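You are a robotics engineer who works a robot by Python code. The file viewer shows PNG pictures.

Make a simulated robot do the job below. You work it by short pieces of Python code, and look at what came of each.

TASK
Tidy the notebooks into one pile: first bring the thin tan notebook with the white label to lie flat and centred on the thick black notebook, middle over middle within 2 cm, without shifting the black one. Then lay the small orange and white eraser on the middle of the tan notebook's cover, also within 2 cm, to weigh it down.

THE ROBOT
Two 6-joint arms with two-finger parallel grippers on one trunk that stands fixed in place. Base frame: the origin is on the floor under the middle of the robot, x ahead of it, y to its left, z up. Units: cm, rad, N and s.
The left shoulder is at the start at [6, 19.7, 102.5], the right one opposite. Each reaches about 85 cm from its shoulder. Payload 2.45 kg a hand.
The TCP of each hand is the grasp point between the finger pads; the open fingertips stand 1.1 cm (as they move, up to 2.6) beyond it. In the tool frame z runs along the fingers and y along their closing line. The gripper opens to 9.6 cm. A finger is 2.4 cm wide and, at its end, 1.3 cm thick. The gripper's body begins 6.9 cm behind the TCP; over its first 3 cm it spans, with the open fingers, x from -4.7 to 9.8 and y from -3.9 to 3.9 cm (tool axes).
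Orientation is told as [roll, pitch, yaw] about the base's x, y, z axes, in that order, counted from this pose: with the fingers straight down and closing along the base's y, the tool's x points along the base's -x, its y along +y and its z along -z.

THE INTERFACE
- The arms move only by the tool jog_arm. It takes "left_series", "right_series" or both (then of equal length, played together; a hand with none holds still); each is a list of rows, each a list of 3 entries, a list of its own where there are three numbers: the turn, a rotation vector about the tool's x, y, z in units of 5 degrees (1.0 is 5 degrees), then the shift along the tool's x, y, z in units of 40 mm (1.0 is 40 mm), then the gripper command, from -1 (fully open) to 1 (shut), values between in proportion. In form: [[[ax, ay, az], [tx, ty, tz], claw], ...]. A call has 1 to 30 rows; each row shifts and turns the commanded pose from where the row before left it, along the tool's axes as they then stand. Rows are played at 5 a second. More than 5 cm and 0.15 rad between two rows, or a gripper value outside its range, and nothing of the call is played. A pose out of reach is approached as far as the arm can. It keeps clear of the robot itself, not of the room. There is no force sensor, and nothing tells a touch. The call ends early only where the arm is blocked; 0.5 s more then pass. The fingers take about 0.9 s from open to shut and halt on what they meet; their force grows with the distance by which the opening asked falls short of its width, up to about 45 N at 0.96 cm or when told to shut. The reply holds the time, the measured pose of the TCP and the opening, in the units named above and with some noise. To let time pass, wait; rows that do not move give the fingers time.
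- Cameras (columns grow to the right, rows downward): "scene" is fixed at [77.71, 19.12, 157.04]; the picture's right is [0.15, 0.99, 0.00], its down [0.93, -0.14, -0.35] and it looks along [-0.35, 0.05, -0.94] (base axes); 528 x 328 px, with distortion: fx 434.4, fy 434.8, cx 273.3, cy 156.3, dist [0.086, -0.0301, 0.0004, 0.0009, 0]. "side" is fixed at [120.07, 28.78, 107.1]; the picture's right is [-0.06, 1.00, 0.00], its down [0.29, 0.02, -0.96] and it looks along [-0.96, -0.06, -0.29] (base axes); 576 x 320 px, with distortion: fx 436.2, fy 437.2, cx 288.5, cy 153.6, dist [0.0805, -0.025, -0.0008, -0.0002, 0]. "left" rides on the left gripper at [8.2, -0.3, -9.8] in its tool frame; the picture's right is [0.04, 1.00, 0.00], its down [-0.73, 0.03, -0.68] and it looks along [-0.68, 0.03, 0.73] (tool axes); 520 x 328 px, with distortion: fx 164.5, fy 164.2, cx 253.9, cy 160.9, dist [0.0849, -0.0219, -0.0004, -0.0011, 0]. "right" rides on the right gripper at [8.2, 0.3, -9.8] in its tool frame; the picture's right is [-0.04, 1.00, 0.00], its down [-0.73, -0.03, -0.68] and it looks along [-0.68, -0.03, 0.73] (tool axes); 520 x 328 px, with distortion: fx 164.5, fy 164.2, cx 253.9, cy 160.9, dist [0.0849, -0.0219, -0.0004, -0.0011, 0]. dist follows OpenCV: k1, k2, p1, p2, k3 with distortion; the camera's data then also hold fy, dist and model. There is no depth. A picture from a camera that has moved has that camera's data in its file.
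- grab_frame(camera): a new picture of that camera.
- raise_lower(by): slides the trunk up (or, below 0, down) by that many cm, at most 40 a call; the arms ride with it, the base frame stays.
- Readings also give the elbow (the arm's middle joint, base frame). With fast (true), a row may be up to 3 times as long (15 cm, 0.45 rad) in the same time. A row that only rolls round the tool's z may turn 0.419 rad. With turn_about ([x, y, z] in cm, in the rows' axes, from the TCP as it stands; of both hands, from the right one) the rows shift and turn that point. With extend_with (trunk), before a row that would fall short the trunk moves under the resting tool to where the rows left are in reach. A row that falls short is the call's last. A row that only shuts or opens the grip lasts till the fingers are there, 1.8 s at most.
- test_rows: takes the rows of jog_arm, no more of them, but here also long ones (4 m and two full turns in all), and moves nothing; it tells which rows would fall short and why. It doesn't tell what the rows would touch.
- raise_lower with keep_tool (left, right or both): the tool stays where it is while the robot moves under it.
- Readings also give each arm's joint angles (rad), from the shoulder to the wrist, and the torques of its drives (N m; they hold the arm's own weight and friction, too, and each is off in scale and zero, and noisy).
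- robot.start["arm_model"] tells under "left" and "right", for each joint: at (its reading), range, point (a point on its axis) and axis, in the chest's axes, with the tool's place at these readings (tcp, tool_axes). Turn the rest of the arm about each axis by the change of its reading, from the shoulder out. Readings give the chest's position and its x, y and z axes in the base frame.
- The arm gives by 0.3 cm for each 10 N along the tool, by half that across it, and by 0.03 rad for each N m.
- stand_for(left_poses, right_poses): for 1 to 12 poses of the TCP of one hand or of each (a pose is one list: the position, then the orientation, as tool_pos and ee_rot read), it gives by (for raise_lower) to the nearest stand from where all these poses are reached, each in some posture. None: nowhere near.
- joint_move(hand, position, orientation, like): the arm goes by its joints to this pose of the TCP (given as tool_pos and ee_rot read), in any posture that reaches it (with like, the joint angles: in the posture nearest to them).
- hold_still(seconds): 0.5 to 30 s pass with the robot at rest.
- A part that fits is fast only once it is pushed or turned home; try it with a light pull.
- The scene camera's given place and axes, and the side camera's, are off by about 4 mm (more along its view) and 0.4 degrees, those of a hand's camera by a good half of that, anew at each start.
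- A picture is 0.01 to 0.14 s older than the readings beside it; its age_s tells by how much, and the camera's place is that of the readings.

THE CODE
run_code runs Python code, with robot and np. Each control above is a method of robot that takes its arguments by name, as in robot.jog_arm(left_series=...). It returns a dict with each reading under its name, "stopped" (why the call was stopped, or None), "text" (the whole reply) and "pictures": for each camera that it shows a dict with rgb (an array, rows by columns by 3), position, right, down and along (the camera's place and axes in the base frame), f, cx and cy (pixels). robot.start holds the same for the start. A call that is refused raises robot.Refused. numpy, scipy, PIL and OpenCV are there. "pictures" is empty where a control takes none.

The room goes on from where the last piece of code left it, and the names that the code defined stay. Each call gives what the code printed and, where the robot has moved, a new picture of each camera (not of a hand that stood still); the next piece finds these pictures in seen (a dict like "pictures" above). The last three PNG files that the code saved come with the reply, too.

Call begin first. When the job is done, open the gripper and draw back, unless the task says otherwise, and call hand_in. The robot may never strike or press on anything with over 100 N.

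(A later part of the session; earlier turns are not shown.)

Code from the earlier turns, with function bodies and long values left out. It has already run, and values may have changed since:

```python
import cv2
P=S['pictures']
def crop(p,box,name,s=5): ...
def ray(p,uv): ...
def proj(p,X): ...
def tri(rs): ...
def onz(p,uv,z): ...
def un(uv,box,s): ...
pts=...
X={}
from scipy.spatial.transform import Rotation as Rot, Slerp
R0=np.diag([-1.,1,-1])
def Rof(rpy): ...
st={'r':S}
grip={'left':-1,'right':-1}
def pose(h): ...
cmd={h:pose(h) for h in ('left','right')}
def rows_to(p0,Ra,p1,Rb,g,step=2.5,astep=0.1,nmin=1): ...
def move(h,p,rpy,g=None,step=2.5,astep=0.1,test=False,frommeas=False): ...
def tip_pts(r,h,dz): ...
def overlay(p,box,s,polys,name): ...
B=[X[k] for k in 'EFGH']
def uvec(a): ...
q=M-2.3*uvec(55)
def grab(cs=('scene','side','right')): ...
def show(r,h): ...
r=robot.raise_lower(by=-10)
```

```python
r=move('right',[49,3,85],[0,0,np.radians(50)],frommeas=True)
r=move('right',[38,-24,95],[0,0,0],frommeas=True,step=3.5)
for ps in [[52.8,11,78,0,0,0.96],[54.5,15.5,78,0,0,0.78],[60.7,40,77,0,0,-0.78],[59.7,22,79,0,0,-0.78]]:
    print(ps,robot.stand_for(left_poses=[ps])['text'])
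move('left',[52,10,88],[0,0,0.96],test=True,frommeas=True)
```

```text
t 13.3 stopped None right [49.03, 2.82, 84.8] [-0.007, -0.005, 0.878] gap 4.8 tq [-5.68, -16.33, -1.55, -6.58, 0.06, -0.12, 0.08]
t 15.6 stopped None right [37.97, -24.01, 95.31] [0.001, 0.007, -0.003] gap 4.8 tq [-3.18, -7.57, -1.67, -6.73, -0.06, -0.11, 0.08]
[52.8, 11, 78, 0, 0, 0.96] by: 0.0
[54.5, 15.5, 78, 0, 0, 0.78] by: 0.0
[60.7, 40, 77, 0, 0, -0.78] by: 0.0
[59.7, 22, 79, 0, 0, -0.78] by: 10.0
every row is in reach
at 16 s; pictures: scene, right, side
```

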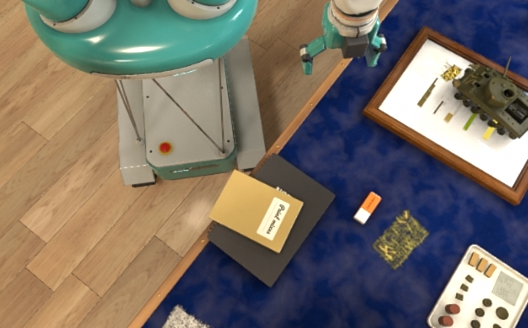

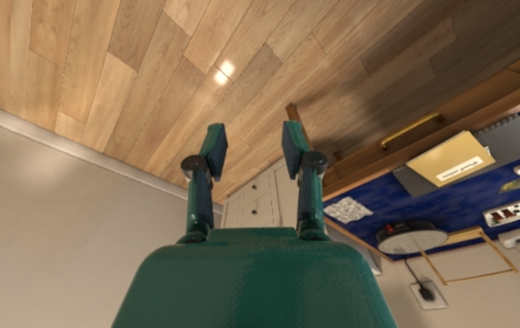

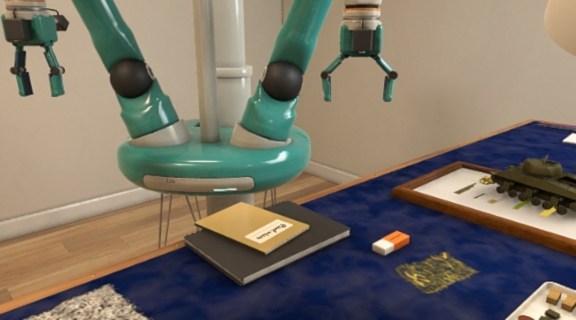

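```python
r=move('left',[51.8,9.6,88],[0,0,np.radians(55)],g=0.0,frommeas=True)
r=move('left',[51.8,9.6,82.5],[0,0,np.radians(55)],frommeas=True,step=1.5)
def test_path(h,wps):
    p0,Ra=pose(h);rows=[]
    for p,rpy in wps:
        p=np.array(p,float);Rb=Rof(rpy);rows+=rows_to(p0,Ra,p,Rb,grip[h],2.0,0.1);p0,Ra=p,Rb
    print(len(rows),robot.test_rows(**{h+'_series':rows[:30]})['text'])
test_path('left',[([*q,78],[0,0,0.96]),([53.4,12,78],[0,0,0.96]),([54,16.2,78],[0,0,0.78]),([52,14,78],[0,0,0.78]),([52,14,86],[0,0,0.78])])
print(r['text'])
```

```text
t 19.2 stopped None left [51.65, 9.48, 88.18] [-0.006, -0.001, 0.959] gap 4.77 tq [-5.58, -13.99, 0.26, -6.22, 0.03, 0.07, 0.03]
t 20.5 stopped None left [51.83, 9.62, 82.54] [0.003, 0.004, 0.957] gap 4.77 tq [-5.3, -14.31, 0.59, -5.88, 0.03, 0.11, -0.02]
13 every row is in reach
t: 20.5
left_tool_pos: [51.83, 9.62, 82.54]
left_ee_rot: [0.003, 0.004, 0.957]
left_finger_gap: 4.77
left_joint angles: [-0.288, 0.681, 0.0, 1.59, -0.394, 1.014, 1.484]
left_joint torques: [-5.3, -14.31, 0.59, -5.88, 0.03, 0.11, -0.02]
left_elbow: [28.84, 21.66, 117.47]
right_tool_pos: [37.99, -23.98, 95.31]
right_ee_rot: [-0.001, 0.007, -0.001]
right_finger_gap: 4.8
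right_joint angles: [-0.145, 0.038, 0.0, 1.948, -0.367, 1.236, 0.283]
right_joint torques: [-3.27, -7.83, -1.49, -6.42, 0.05, -0.22, 0.02]
right_elbow: [10.66, -30.06, 123.95]
left joints allow a turn about the tool's z of: [4.363, -1.396]
trunk travel left (down, up): [-40.0, 19.0]
chest position: [0.15, -0.08, 92.4]
chest axes: [[1.0, 0.0, -0.0005], [0.0, 1.0, 0.0], [0.0005, 0.0, 1.0]]
at 21 s; pictures: scene, left, side
```

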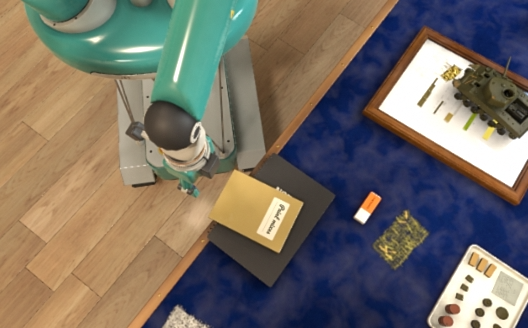

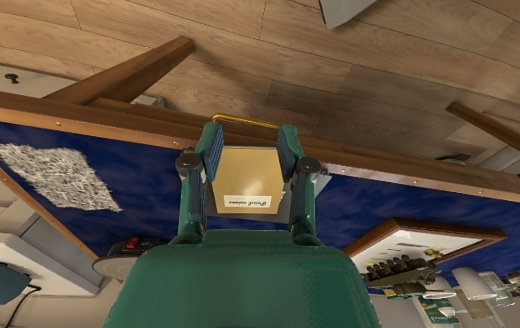

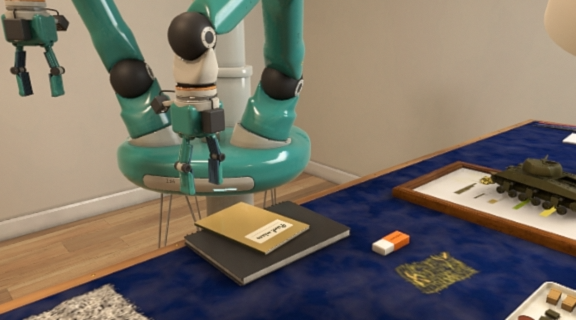

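```python
r=move('left',[*q,80.5],[0,0,np.radians(55)],step=1,frommeas=True)
r=move('left',[*q,78.5],[0,0,np.radians(55)],step=0.5,frommeas=True)
def look(name=None):
    Pn=grab(('scene','side','left'))
    overlay(Pn['side'],(165,170,365,290),6,[],'a.png')
    overlay(Pn['scene'],(170,130,350,300),5,[(B,(0,255,0))],'b.png')
    overlay(Pn['left'],(150,95,350,235),6,[],'c.png')
    return Pn
P5=look();r5=r
```

```text
t 21.6 stopped None left [52.77, 11.08, 80.47] [0.0, -0.002, 0.965] gap 4.77 tq [-5.58, -14.6, 0.19, -5.68, 0.13, 0.12, 0.07]
t 22.8 stopped None left [53.02, 11.02, 78.45] [0.001, -0.002, 0.965] gap 4.77 tq [-5.74, -15.55, 0.29, -5.66, 0.04, -0.02, 0.01]
at 23 s; pictures: scene, left, side, a.png, b.png, c.png
```

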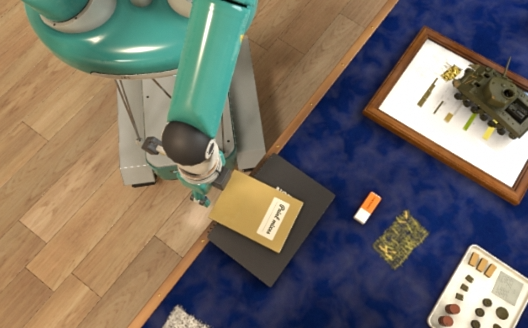

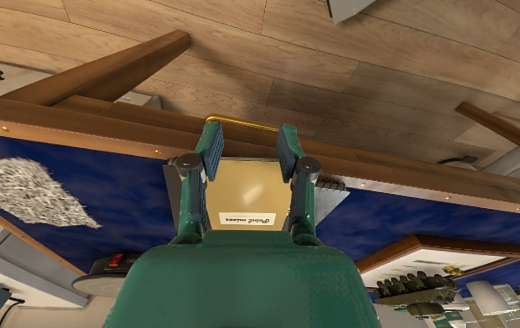

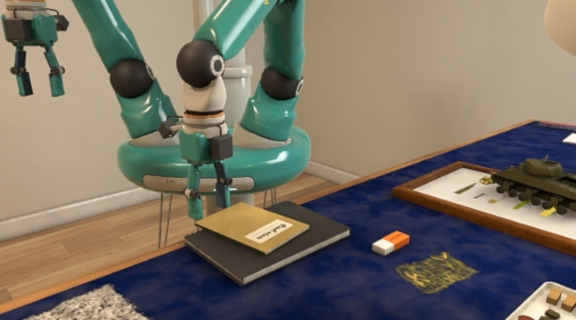

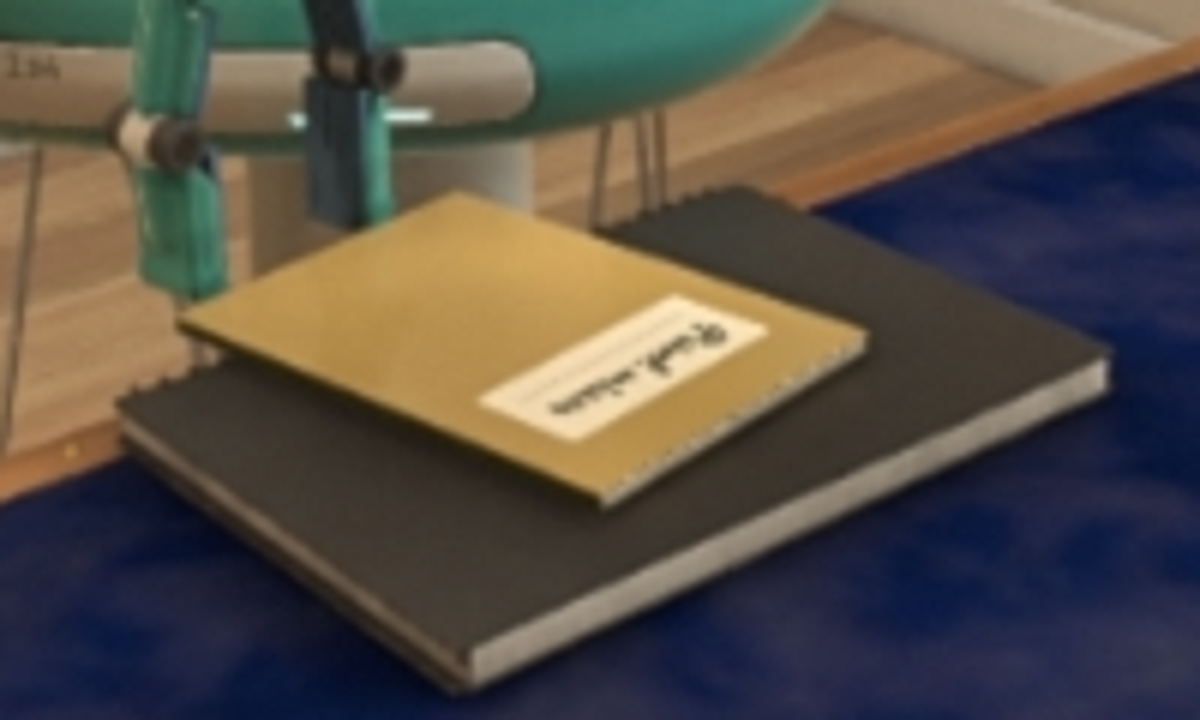

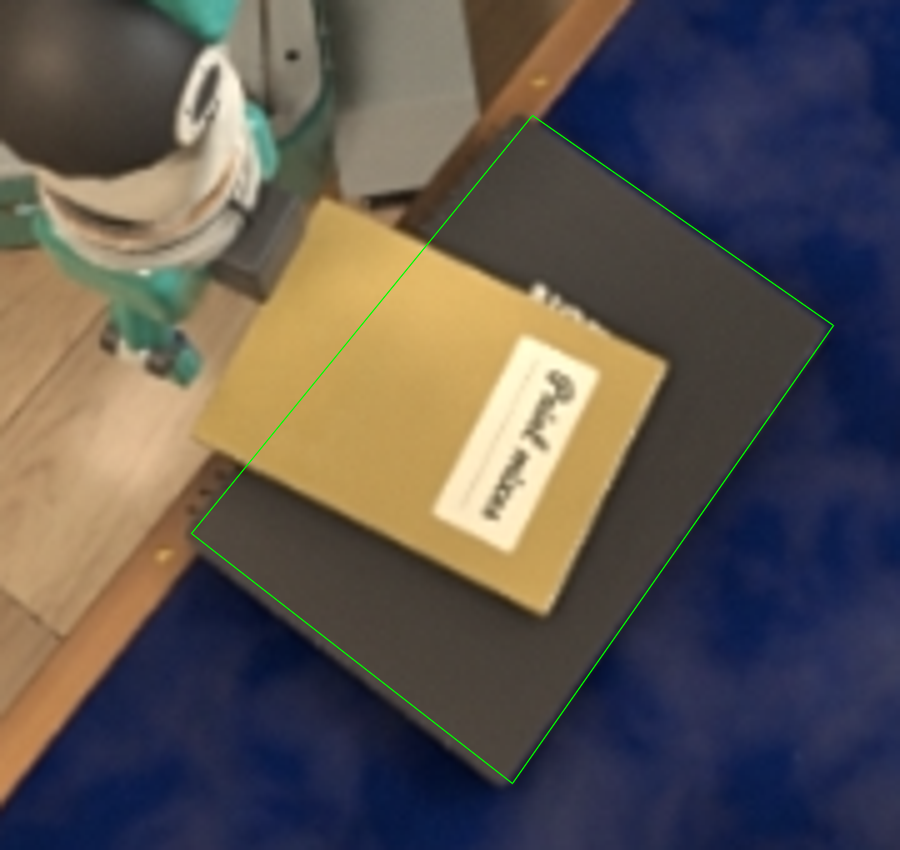

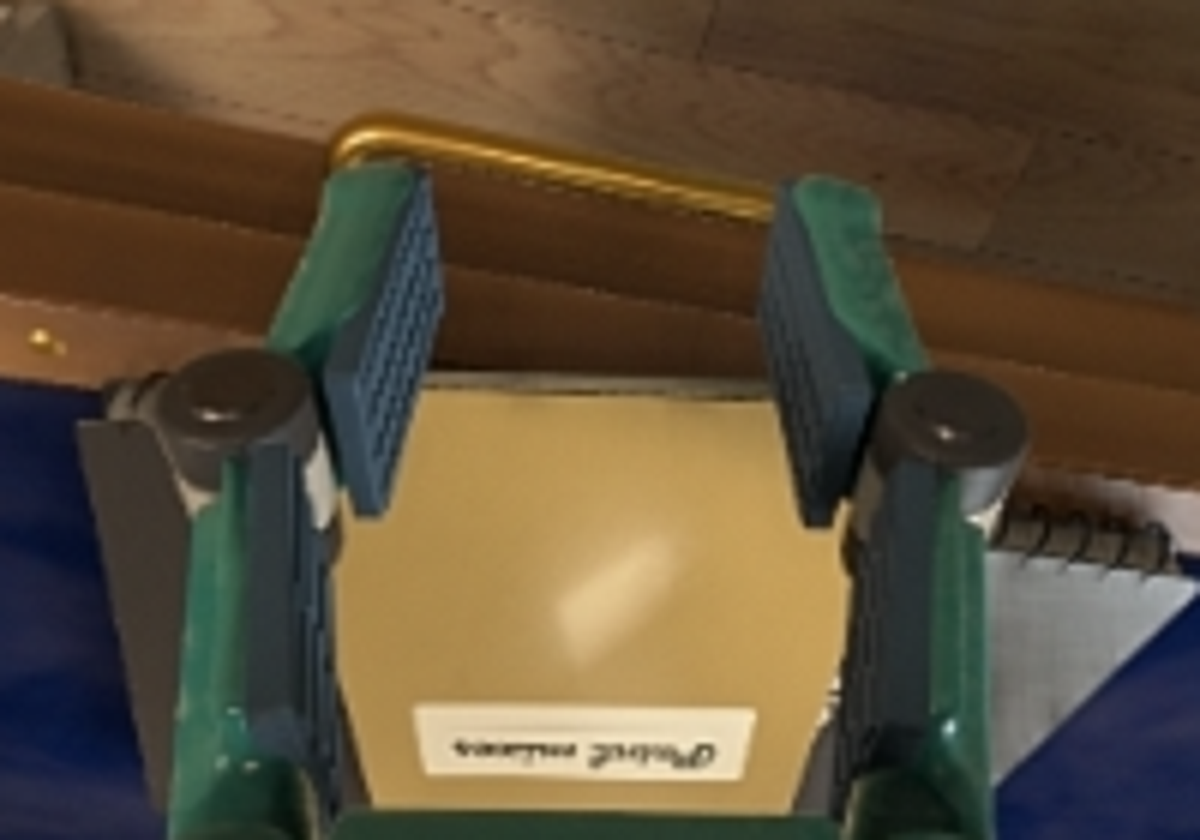

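```python
from scipy.optimize import least_squares
from scipy.ndimage import map_coordinates
def rect(c,a,L,W,z):
    u=uvec(a);v=uvec(a+90);c=np.array(c)
    return np.array([[*(c+su*u*L/2+sv*v*W/2),z] for su,sv in((-1,1),(1,1),(1,-1),(-1,-1))])
def tanfit(p,z=77.05,init=(58.2,19,55)):
    im=p['rgb'].astype(float)
    hsv=cv2.cvtColor(p['rgb'],cv2.COLOR_RGB2HSV)
    m=((hsv[...,0]>=17)&(hsv[...,0]<=30)&(hsv[...,1]>105)&(hsv[...,2]>130)).astype(np.uint8)
    roi=np.zeros_like(m);roi[150:290,200:340]=1;m*=roi
    m=cv2.morphologyEx(m,cv2.MORPH_OPEN,np.ones((3,3),np.uint8))
    n,lab,stt,_=cv2.connectedComponentsWithStats(m);k=1+np.argmax(stt[1:,4])
    c=max(cv2.findContours((lab==k).astype(np.uint8),cv2.RETR_EXTERNAL,cv2.CHAIN_APPROX_NONE)[0],key=len)[:,0]
    W=np.array([onz(p,uv,z)[:2] for uv in c.astype(float)])
    def res(x):
        d=W-x[:2];a=np.abs(d@uvec(x[2]))-x[3]/2;b=np.abs(d@uvec(x[2]+90))-x[4]/2
        return np.maximum(a,b)
    s=least_squares(res,[*W.mean(0),init[2],14.7,10.4],loss='cauchy',f_scale=0.15)
    return s.x
print('start',tanfit(P['scene']))
pB=[onz(P['scene'],un(pts[k][0],(190,130),5),76.4) for k in 'EFGH'];cB=np.mean(pB,0);print(np.array(pB),cB)
cmd['left']=pose('left')
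p=cmd['left'][0].copy();p[:2]+=1.3*uvec(55)
r=move('left',p,[0.001,-0.002,0.965],step=0.25)
P6=look();print(tanfit(P6['scene']))
```

```text
start [58.08 18.51 54.75 14.78 10.38]
[[47.36 23.95 76.4 ]
 [57.53 34.09 76.4 ]
 [72.3  19.34 76.4 ]
 [61.8   9.1  76.4 ]] [59.75 21.62 76.4 ]
t 24.3 stopped None left [53.75, 12.05, 78.56] [0.001, -0.003, 0.955] gap 4.77 tq [-5.79, -15.15, 0.14, -5.53, 0.06, 0.1, 0.01]
[58.33 18.77 54.21 14.41 10.34]
at 24 s; pictures: scene, left, side, a.png, b.png, c.png
```

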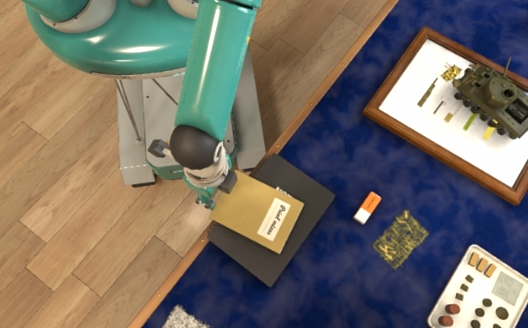

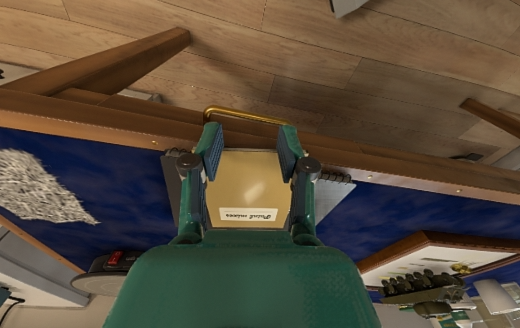

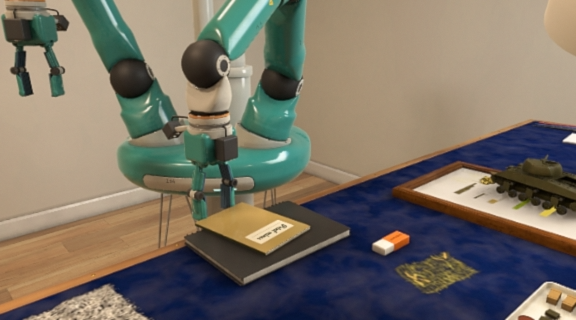

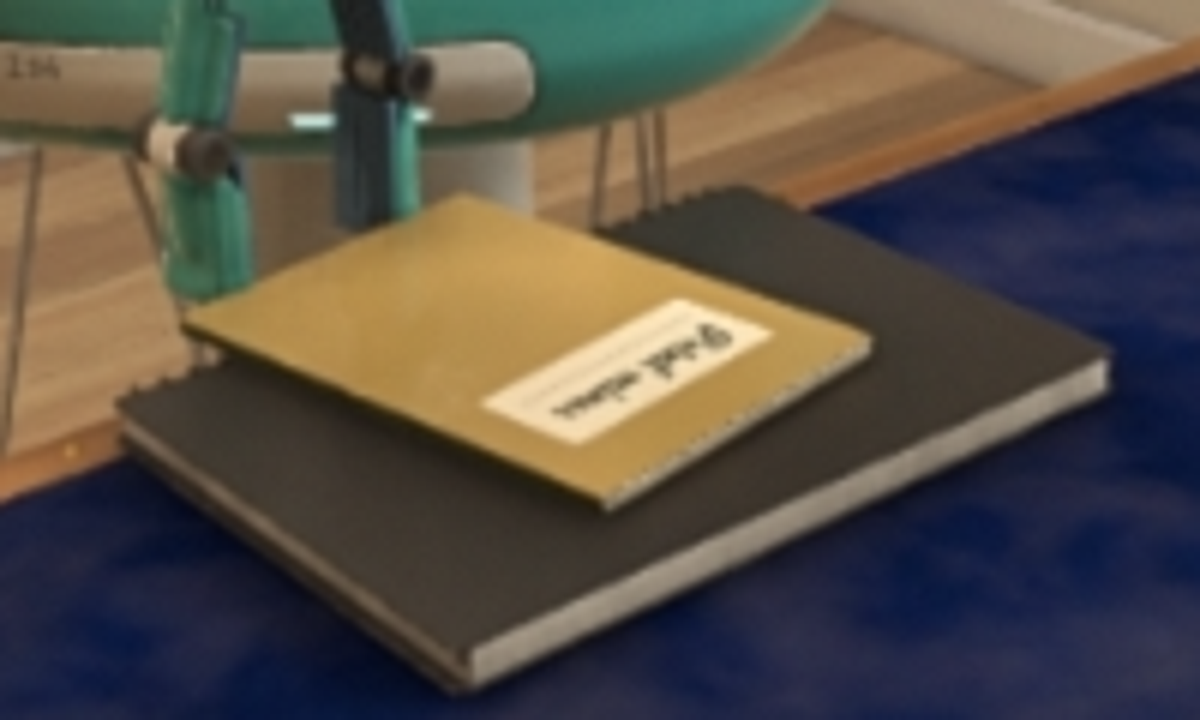

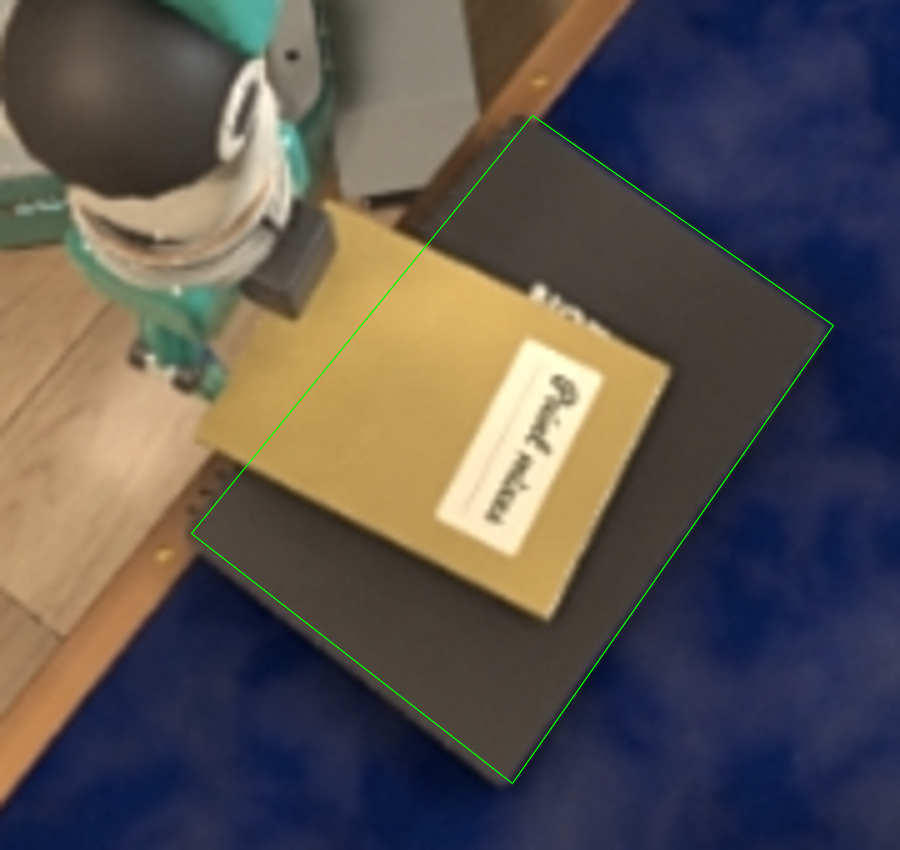

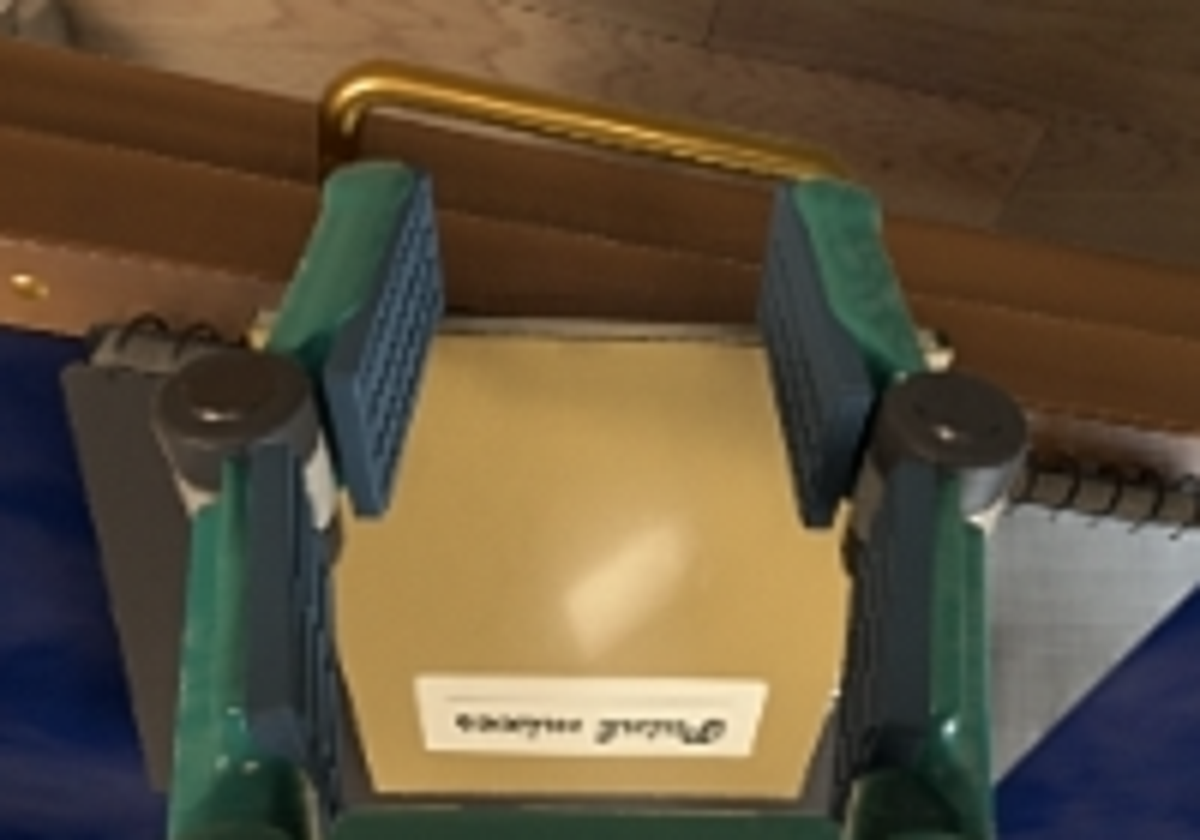

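```python
def push(d,a1,step=0.2):
    p0,Ra=cmd['left'];a0=np.degrees(Rot.from_matrix(Ra@R0.T).as_euler('xyz')[2])
    p=p0.copy();p[:2]+=np.array(d)+8.45*(uvec(a0)-uvec(a1))
    return move('left',p,[0.001,-0.002,np.radians(a1)],step=step)
r=push([0.7,1.4],49.8)
P7=look();print(tanfit(P7['scene'],init=(0,0,50)))
```

```text
t 26.6 stopped None left [53.62, 13.83, 78.46] [0.004, 0.002, 0.865] gap 4.77 tq [-5.81, -16.01, 0.36, -5.06, -0.06, -0.05, 0.06]
[59.26 19.81 49.41 14.61 10.32]
at 27 s; pictures: scene, left, side, a.png, b.png, c.png
```

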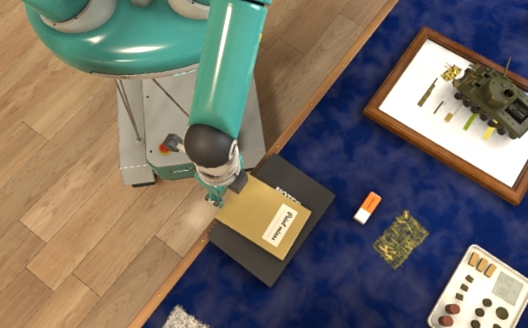

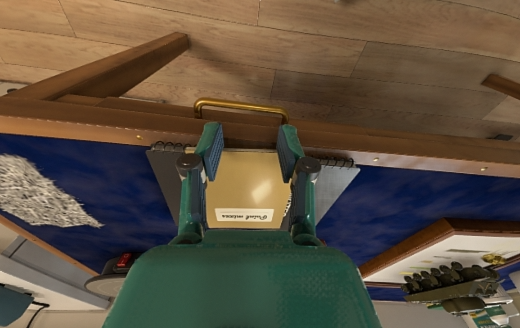

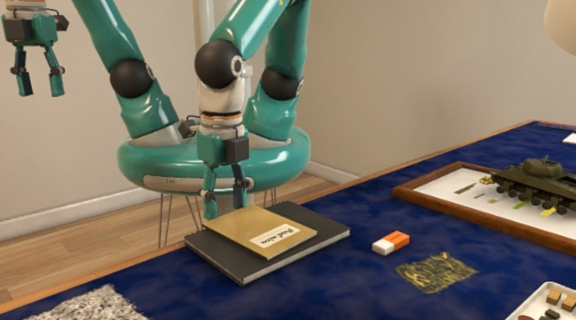

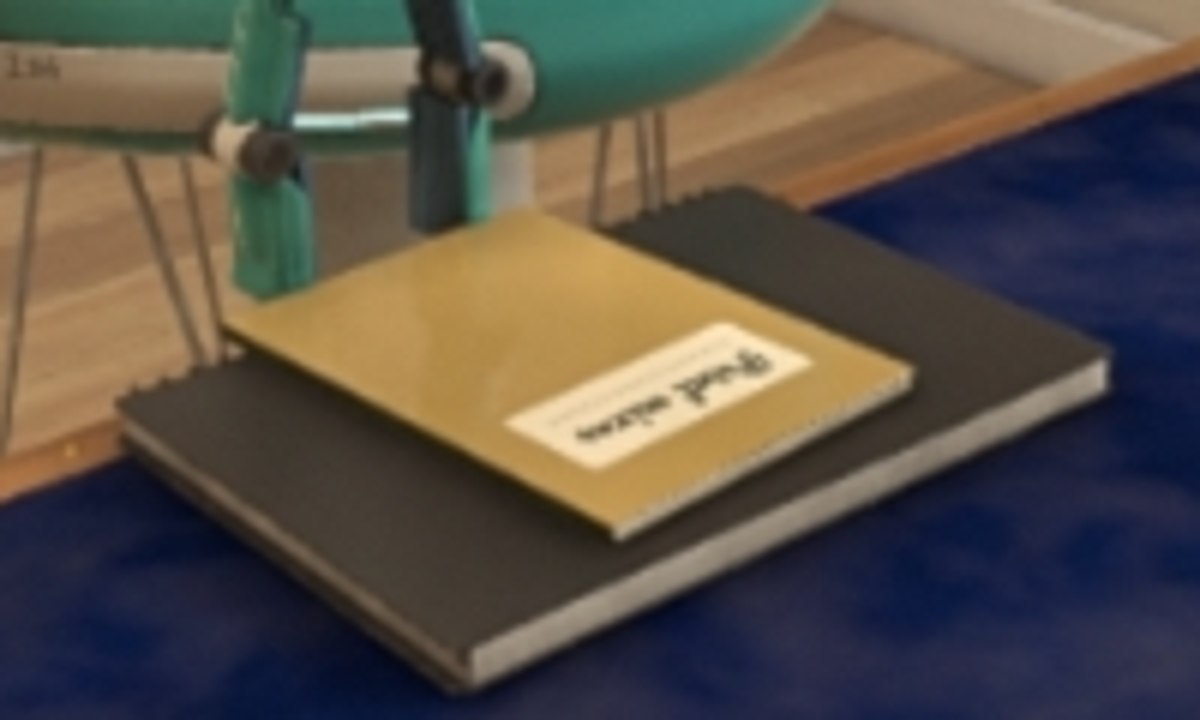

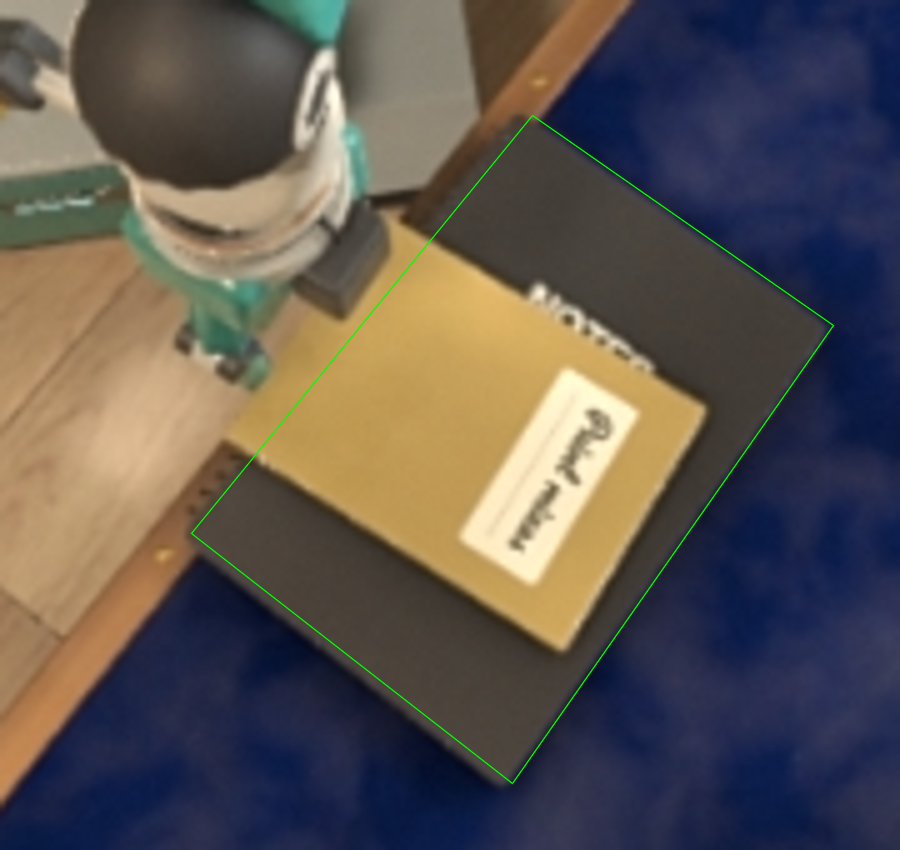

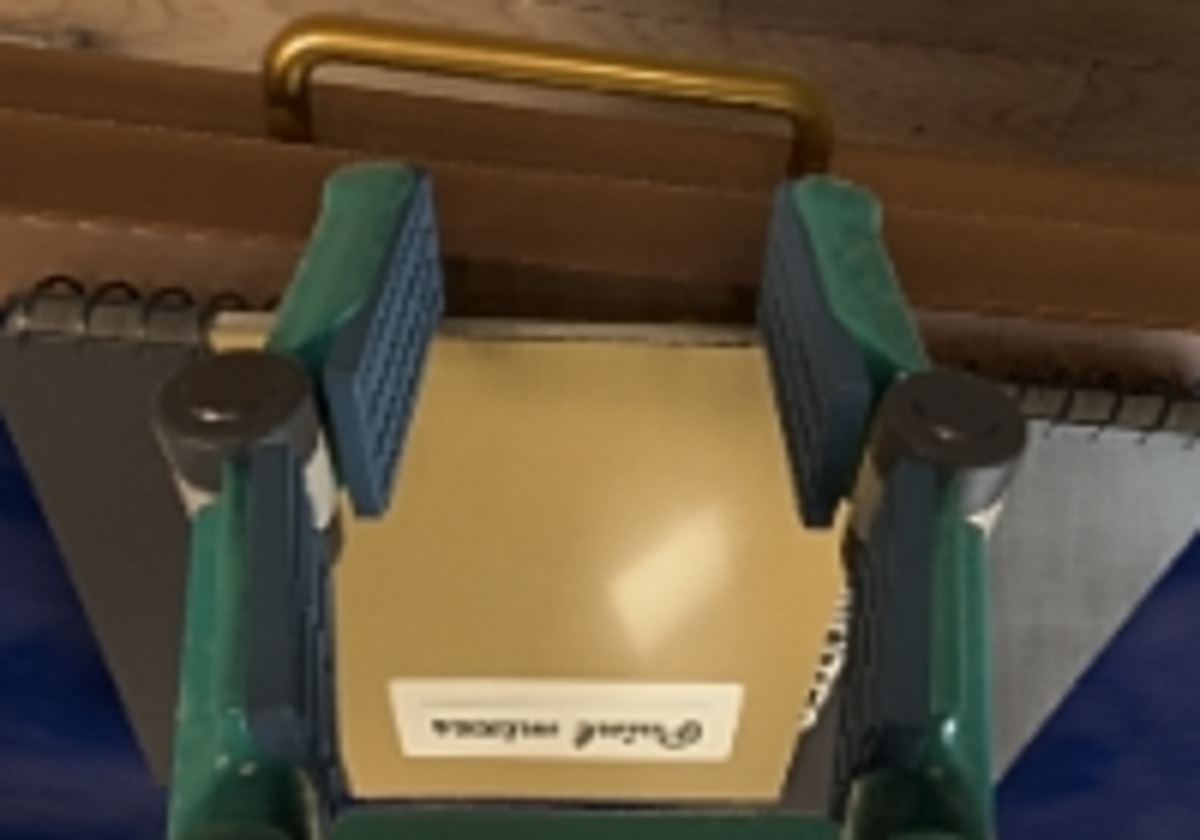

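```python
p=cmd['left'][0].copy();p[:2]+=0.9*uvec(70);p[2]+=0.1
r=move('left',p,[0.001,-0.002,np.radians(49.8)],step=0.12)
P8=look();f=tanfit(P8['scene'],init=(0,0,50));d=cB[:2]-f[:2];print(f,d,d@uvec(45),d@uvec(135))
```

```text
t 28.5 stopped None left [54.18, 14.88, 78.55] [0.001, 0.003, 0.863] gap 4.77 tq [-5.11, -15.72, 0.28, -6.08, -0.26, 0.09, 0.08]
[59.8  20.56 49.49 14.45 10.3 ] [-0.05  1.06] 0.7151375232166375 0.7889127543044866
at 29 s; pictures: scene, left, side, a.png, b.png, c.png
```

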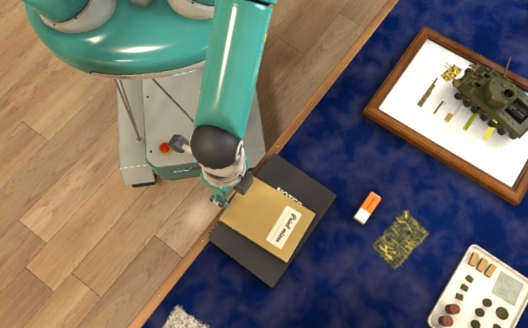

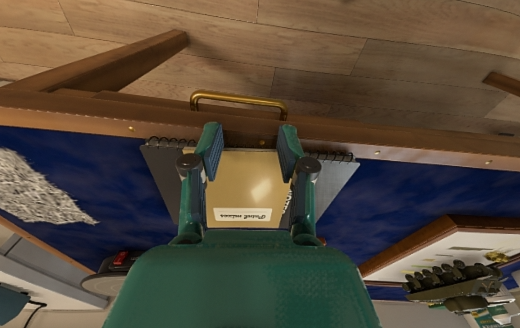

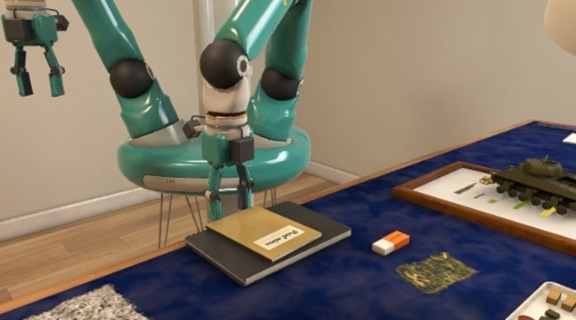

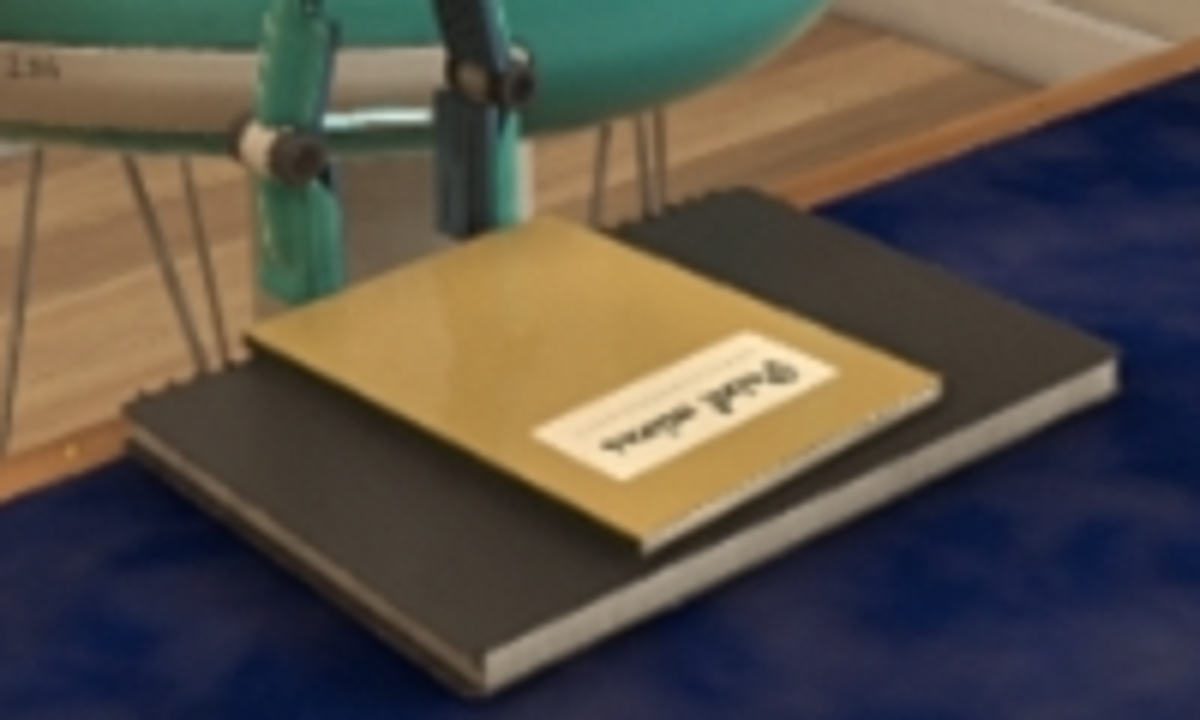

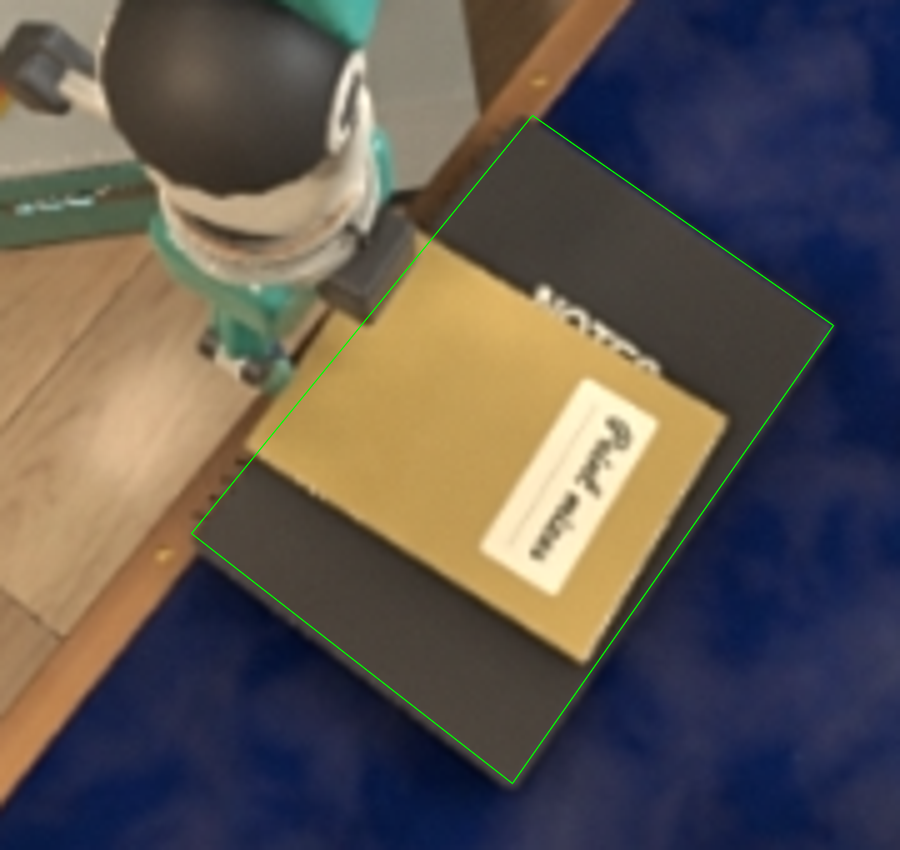

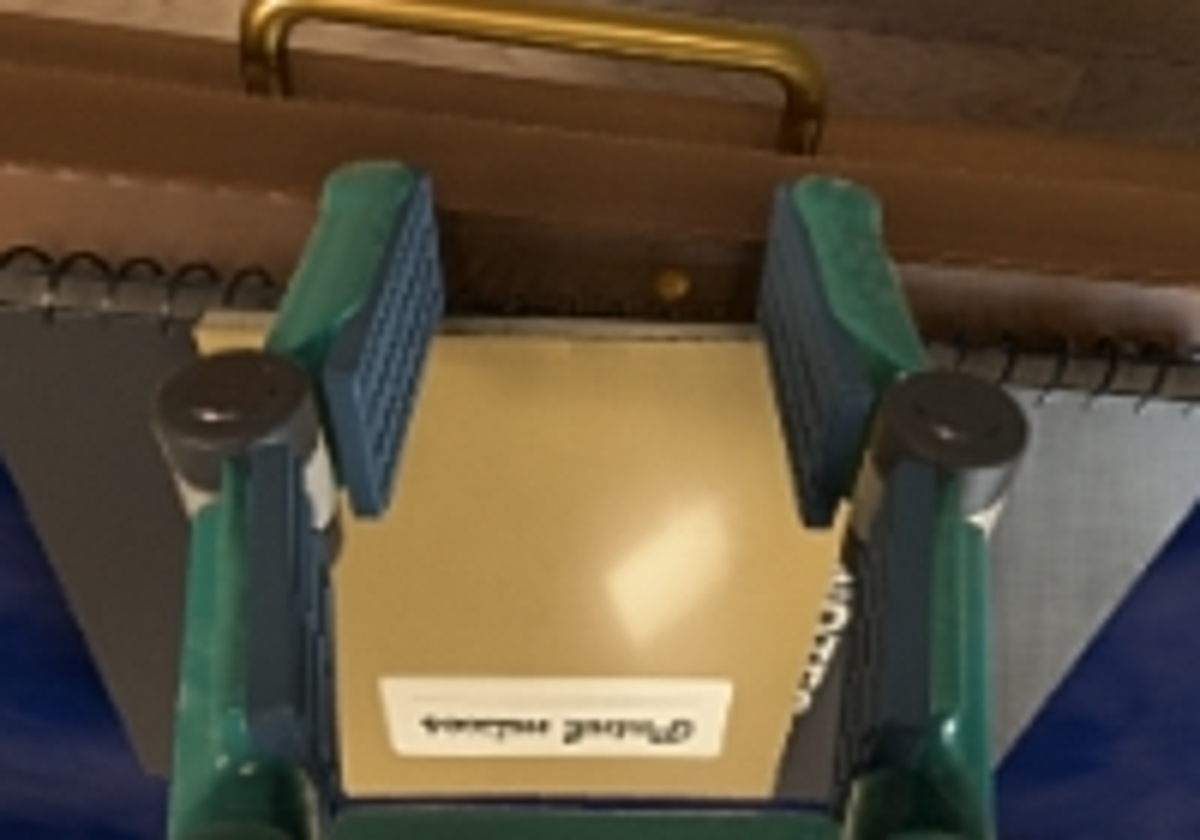

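```python
p=cmd['left'][0].copy();p[:2]-=2.5*uvec(48)
r=move('left',p,[0.001,-0.002,np.radians(49.8)],step=0.5)
p[2]=88
r=move('left',p,[0,0,np.radians(49.8)],g=-1,step=2)
P9l=grab(('left',))['left']
r=move('left',[44,22,92],[0,0,np.radians(20)],step=2.5)
P9=grab(('scene','side','left'))
crop(P9['scene'],(190,130,410,300),'a.png',5)
crop(P9['side'],(170,180,430,300),'b.png',5)
crop(P9l,(170,110,340,230),'c.png',7)
f=tanfit(P9['scene'],init=(0,0,50));d=cB[:2]-f[:2];print(f,d,d@uvec(45),d@uvec(135))
```

```text
t 29.8 stopped None left [52.36, 12.9, 78.65] [0.001, 0.0, 0.863] gap 4.77 tq [-5.75, -14.77, 0.34, -5.4, 0.02, 0.07, 0.08]
t 31.3 stopped None left [52.24, 13.03, 88.16] [-0.001, 0.002, 0.863] gap 9.62 tq [-5.29, -13.59, 0.3, -6.17, 0.04, 0.02, 0.07]
t 32.9 stopped None left [44.0, 21.97, 92.01] [-0.003, -0.002, 0.347] gap 9.62 tq [-4.56, -9.35, 0.47, -6.31, -0.02, 0.12, 0.1]
[59.76 20.53 49.44 14.62 10.34] [-0.01  1.09] 0.7632722370198569 0.7798616751853318
at 33 s; pictures: scene, left, side, a.png, b.png, c.png
```

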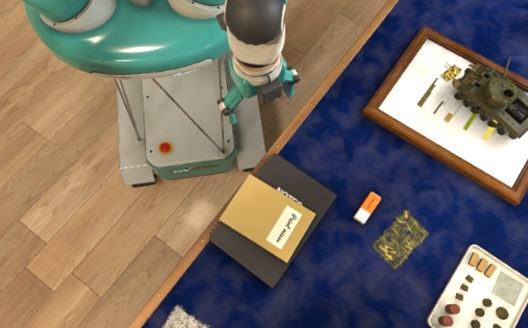

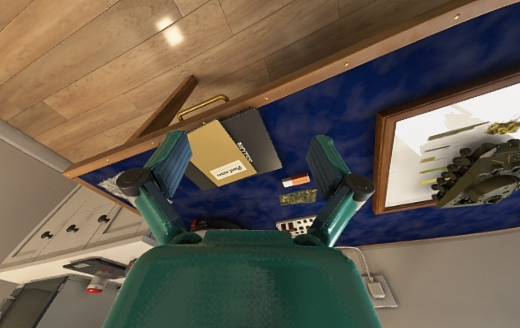

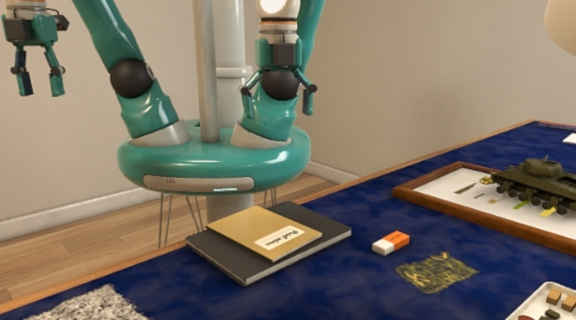

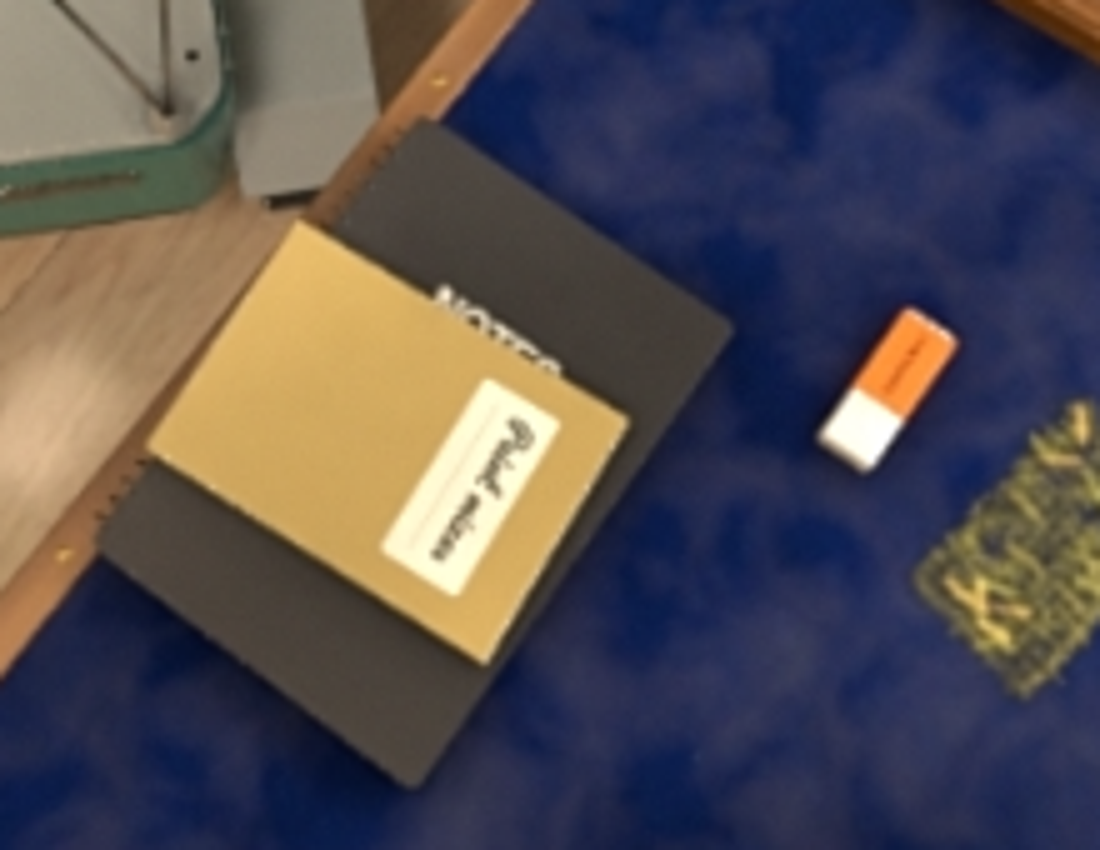

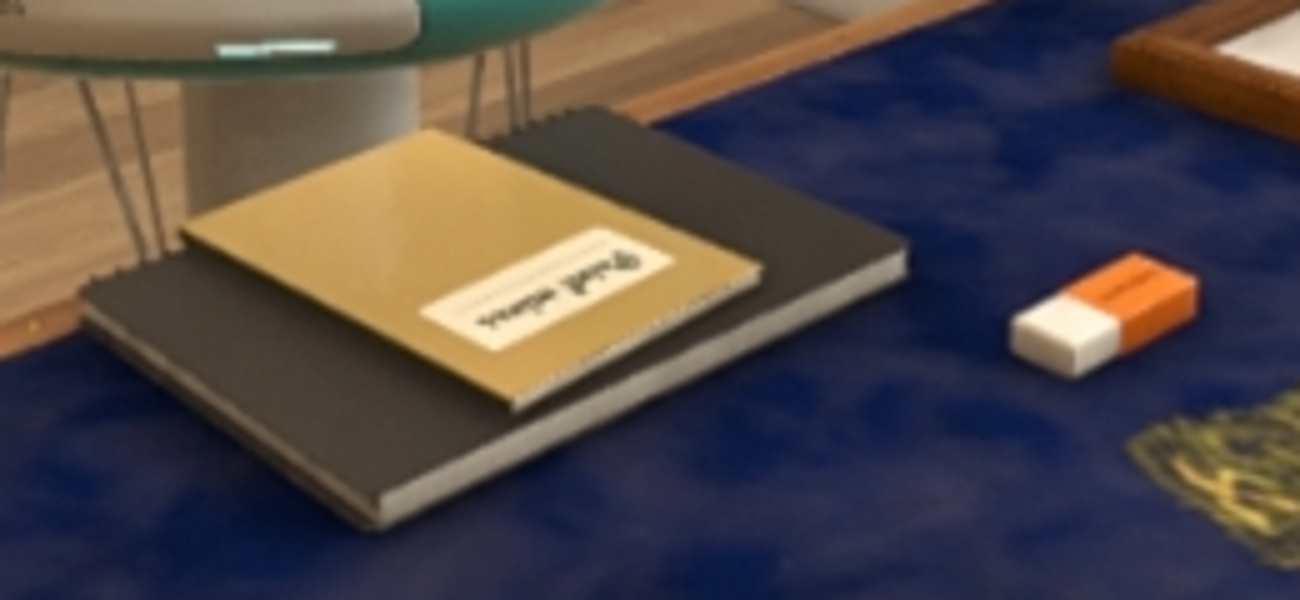

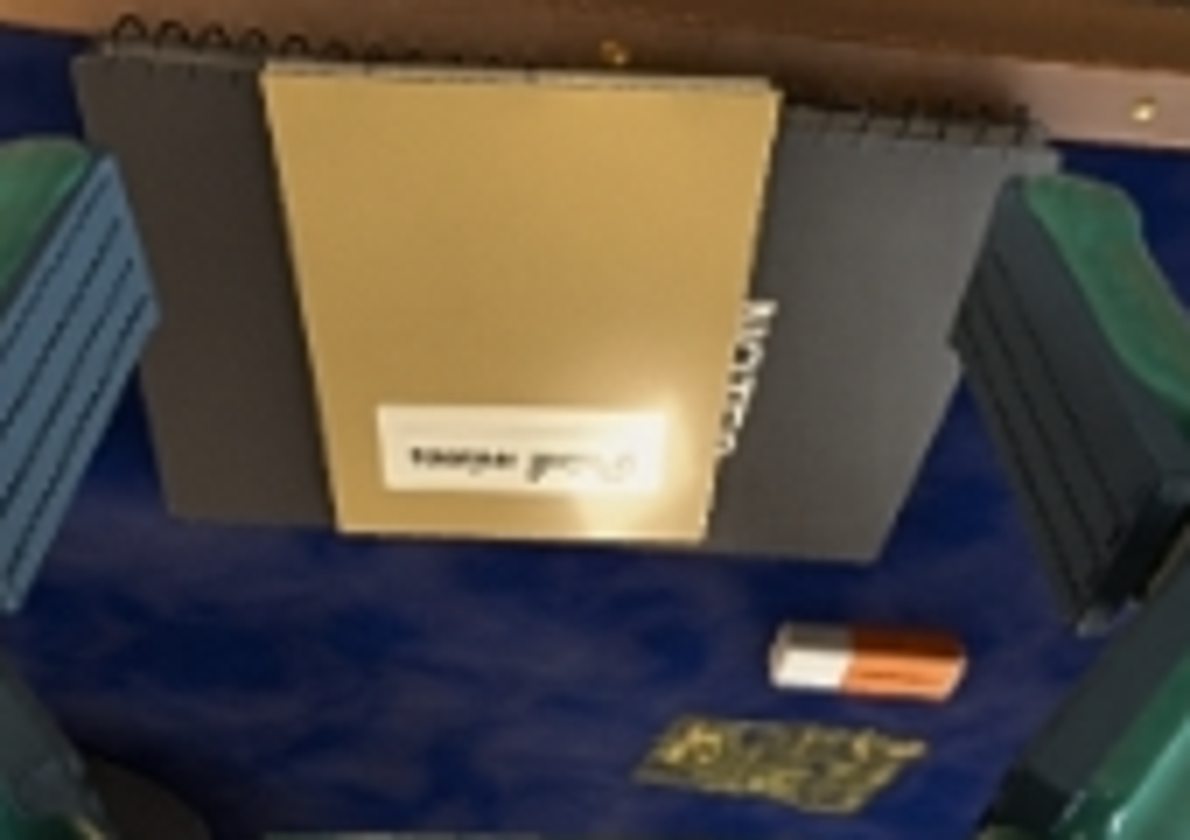

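```python
pts2={'A':((300,219),(428,128)),'B':((630,421),(762,269)),'C':((486,665),(512,403)),'D':((147,447),(181,228)),
'E':((428,119),(603,107)),'F':((735,329),(910,246)),'G':((413,789),(378,495)),'H':((94,536),(79,291))}
X2={}
for k,(a,b) in pts2.items():
    X2[k],e=tri([ray(P9['scene'],un(a,(190,130),5)),ray(P9['side'],un(b,(170,180),5))]);print(k,X2[k],X2[k]-X[k])
cT=np.mean([X2[k] for k in 'ABCD'],0);cK=np.mean([X2[k] for k in 'EFGH'],0);d=(cK-cT)[:2]
print(cT,cK,d,np.linalg.norm(d),d@uvec(45),d@uvec(135),'black moved',cK-np.mean(B,0))
```

```text
A [51.05 18.64 77.09] [ 1.32  2.74 -0.08]
B [60.73 29.9  77.01] [ 2.56  1.94 -0.04]
C [68.64 23.17 76.92] [ 1.94  1.15 -0.02]
D [58.97 11.93 77.  ] [ 0.69  1.97 -0.03]
E [47.46 24.33 76.48] [0.1  0.11 0.01]
F [57.69 34.57 76.41] [ 0.16  0.26 -0.01]
G [72.36 20.06 76.41] [0.13 0.35 0.01]
H [61.81  9.55 76.27] [0.09 0.27 0.02]
[59.85 20.91 77.  ] [59.83 22.13 76.39] [-0.02  1.22] 1.2191633519215521 0.8489380716513935 0.8750219592498282 black moved [0.12 0.25 0.01]
at 33 s; pictures: none, as the robot has not moved
```

```python
cE=np.mean([X[k] for k in('e1','e2','e3','e4')],0);print(cE)
def zline(p,uv,xy):
    o,d=ray(p,uv);t=((np.array(xy)-o[:2])@d[:2])/(d[:2]@d[:2]);return (o+t*d)[2]
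for top,bot,k in [((1077,345),(1075,380),X['e3']),((378,495),(378,531),X2['G']),((910,246),(908,279),X2['F'])]:
    print([zline(P9['side'],un(u,(170,180),5),k[:2]) for u in(top,bot)])
test_path('left',[([60.8,39.8,86],[0,0,-0.78]),([60.8,39.8,77.5],[0,0,-0.78])])
r=move('left',[60.8,39.8,86],[0,0,np.radians(-45)],g=-0.3)
test_path('left',[([60.8,39.8,77.5],[0,0,-0.78]),([60.8,39.8,85],[0,0,-0.78]),([60,20.7,85],[0,0,-0.7]),([60,20.7,79.5],[0,0,-0.7])])
Pa=grab(('scene','side','left'))
Er=[X[k] for k in('e1','e2','e3','e4')]
overlay(Pa['left'],(170,70,340,210),6,[(Er,(0,255,0))],'c.png')
```

```text
[60.75 39.96 76.43]
[np.float64(76.5727376793879), np.float64(75.4766829844204)]
[np.float64(76.42230894688099), np.float64(75.40592946211257)]
[np.float64(76.45840485773458), np.float64(75.33060373561025)]
18 every row is in reach
t 35.7 stopped None left [60.85, 39.89, 86.09] [-0.002, -0.001, -0.793] gap 6.22 tq [-7.3, -19.15, 0.44, -5.94, -0.08, -0.04, 0.1]
22 every row is in reach
at 36 s; pictures: scene, left, side, c.png
```

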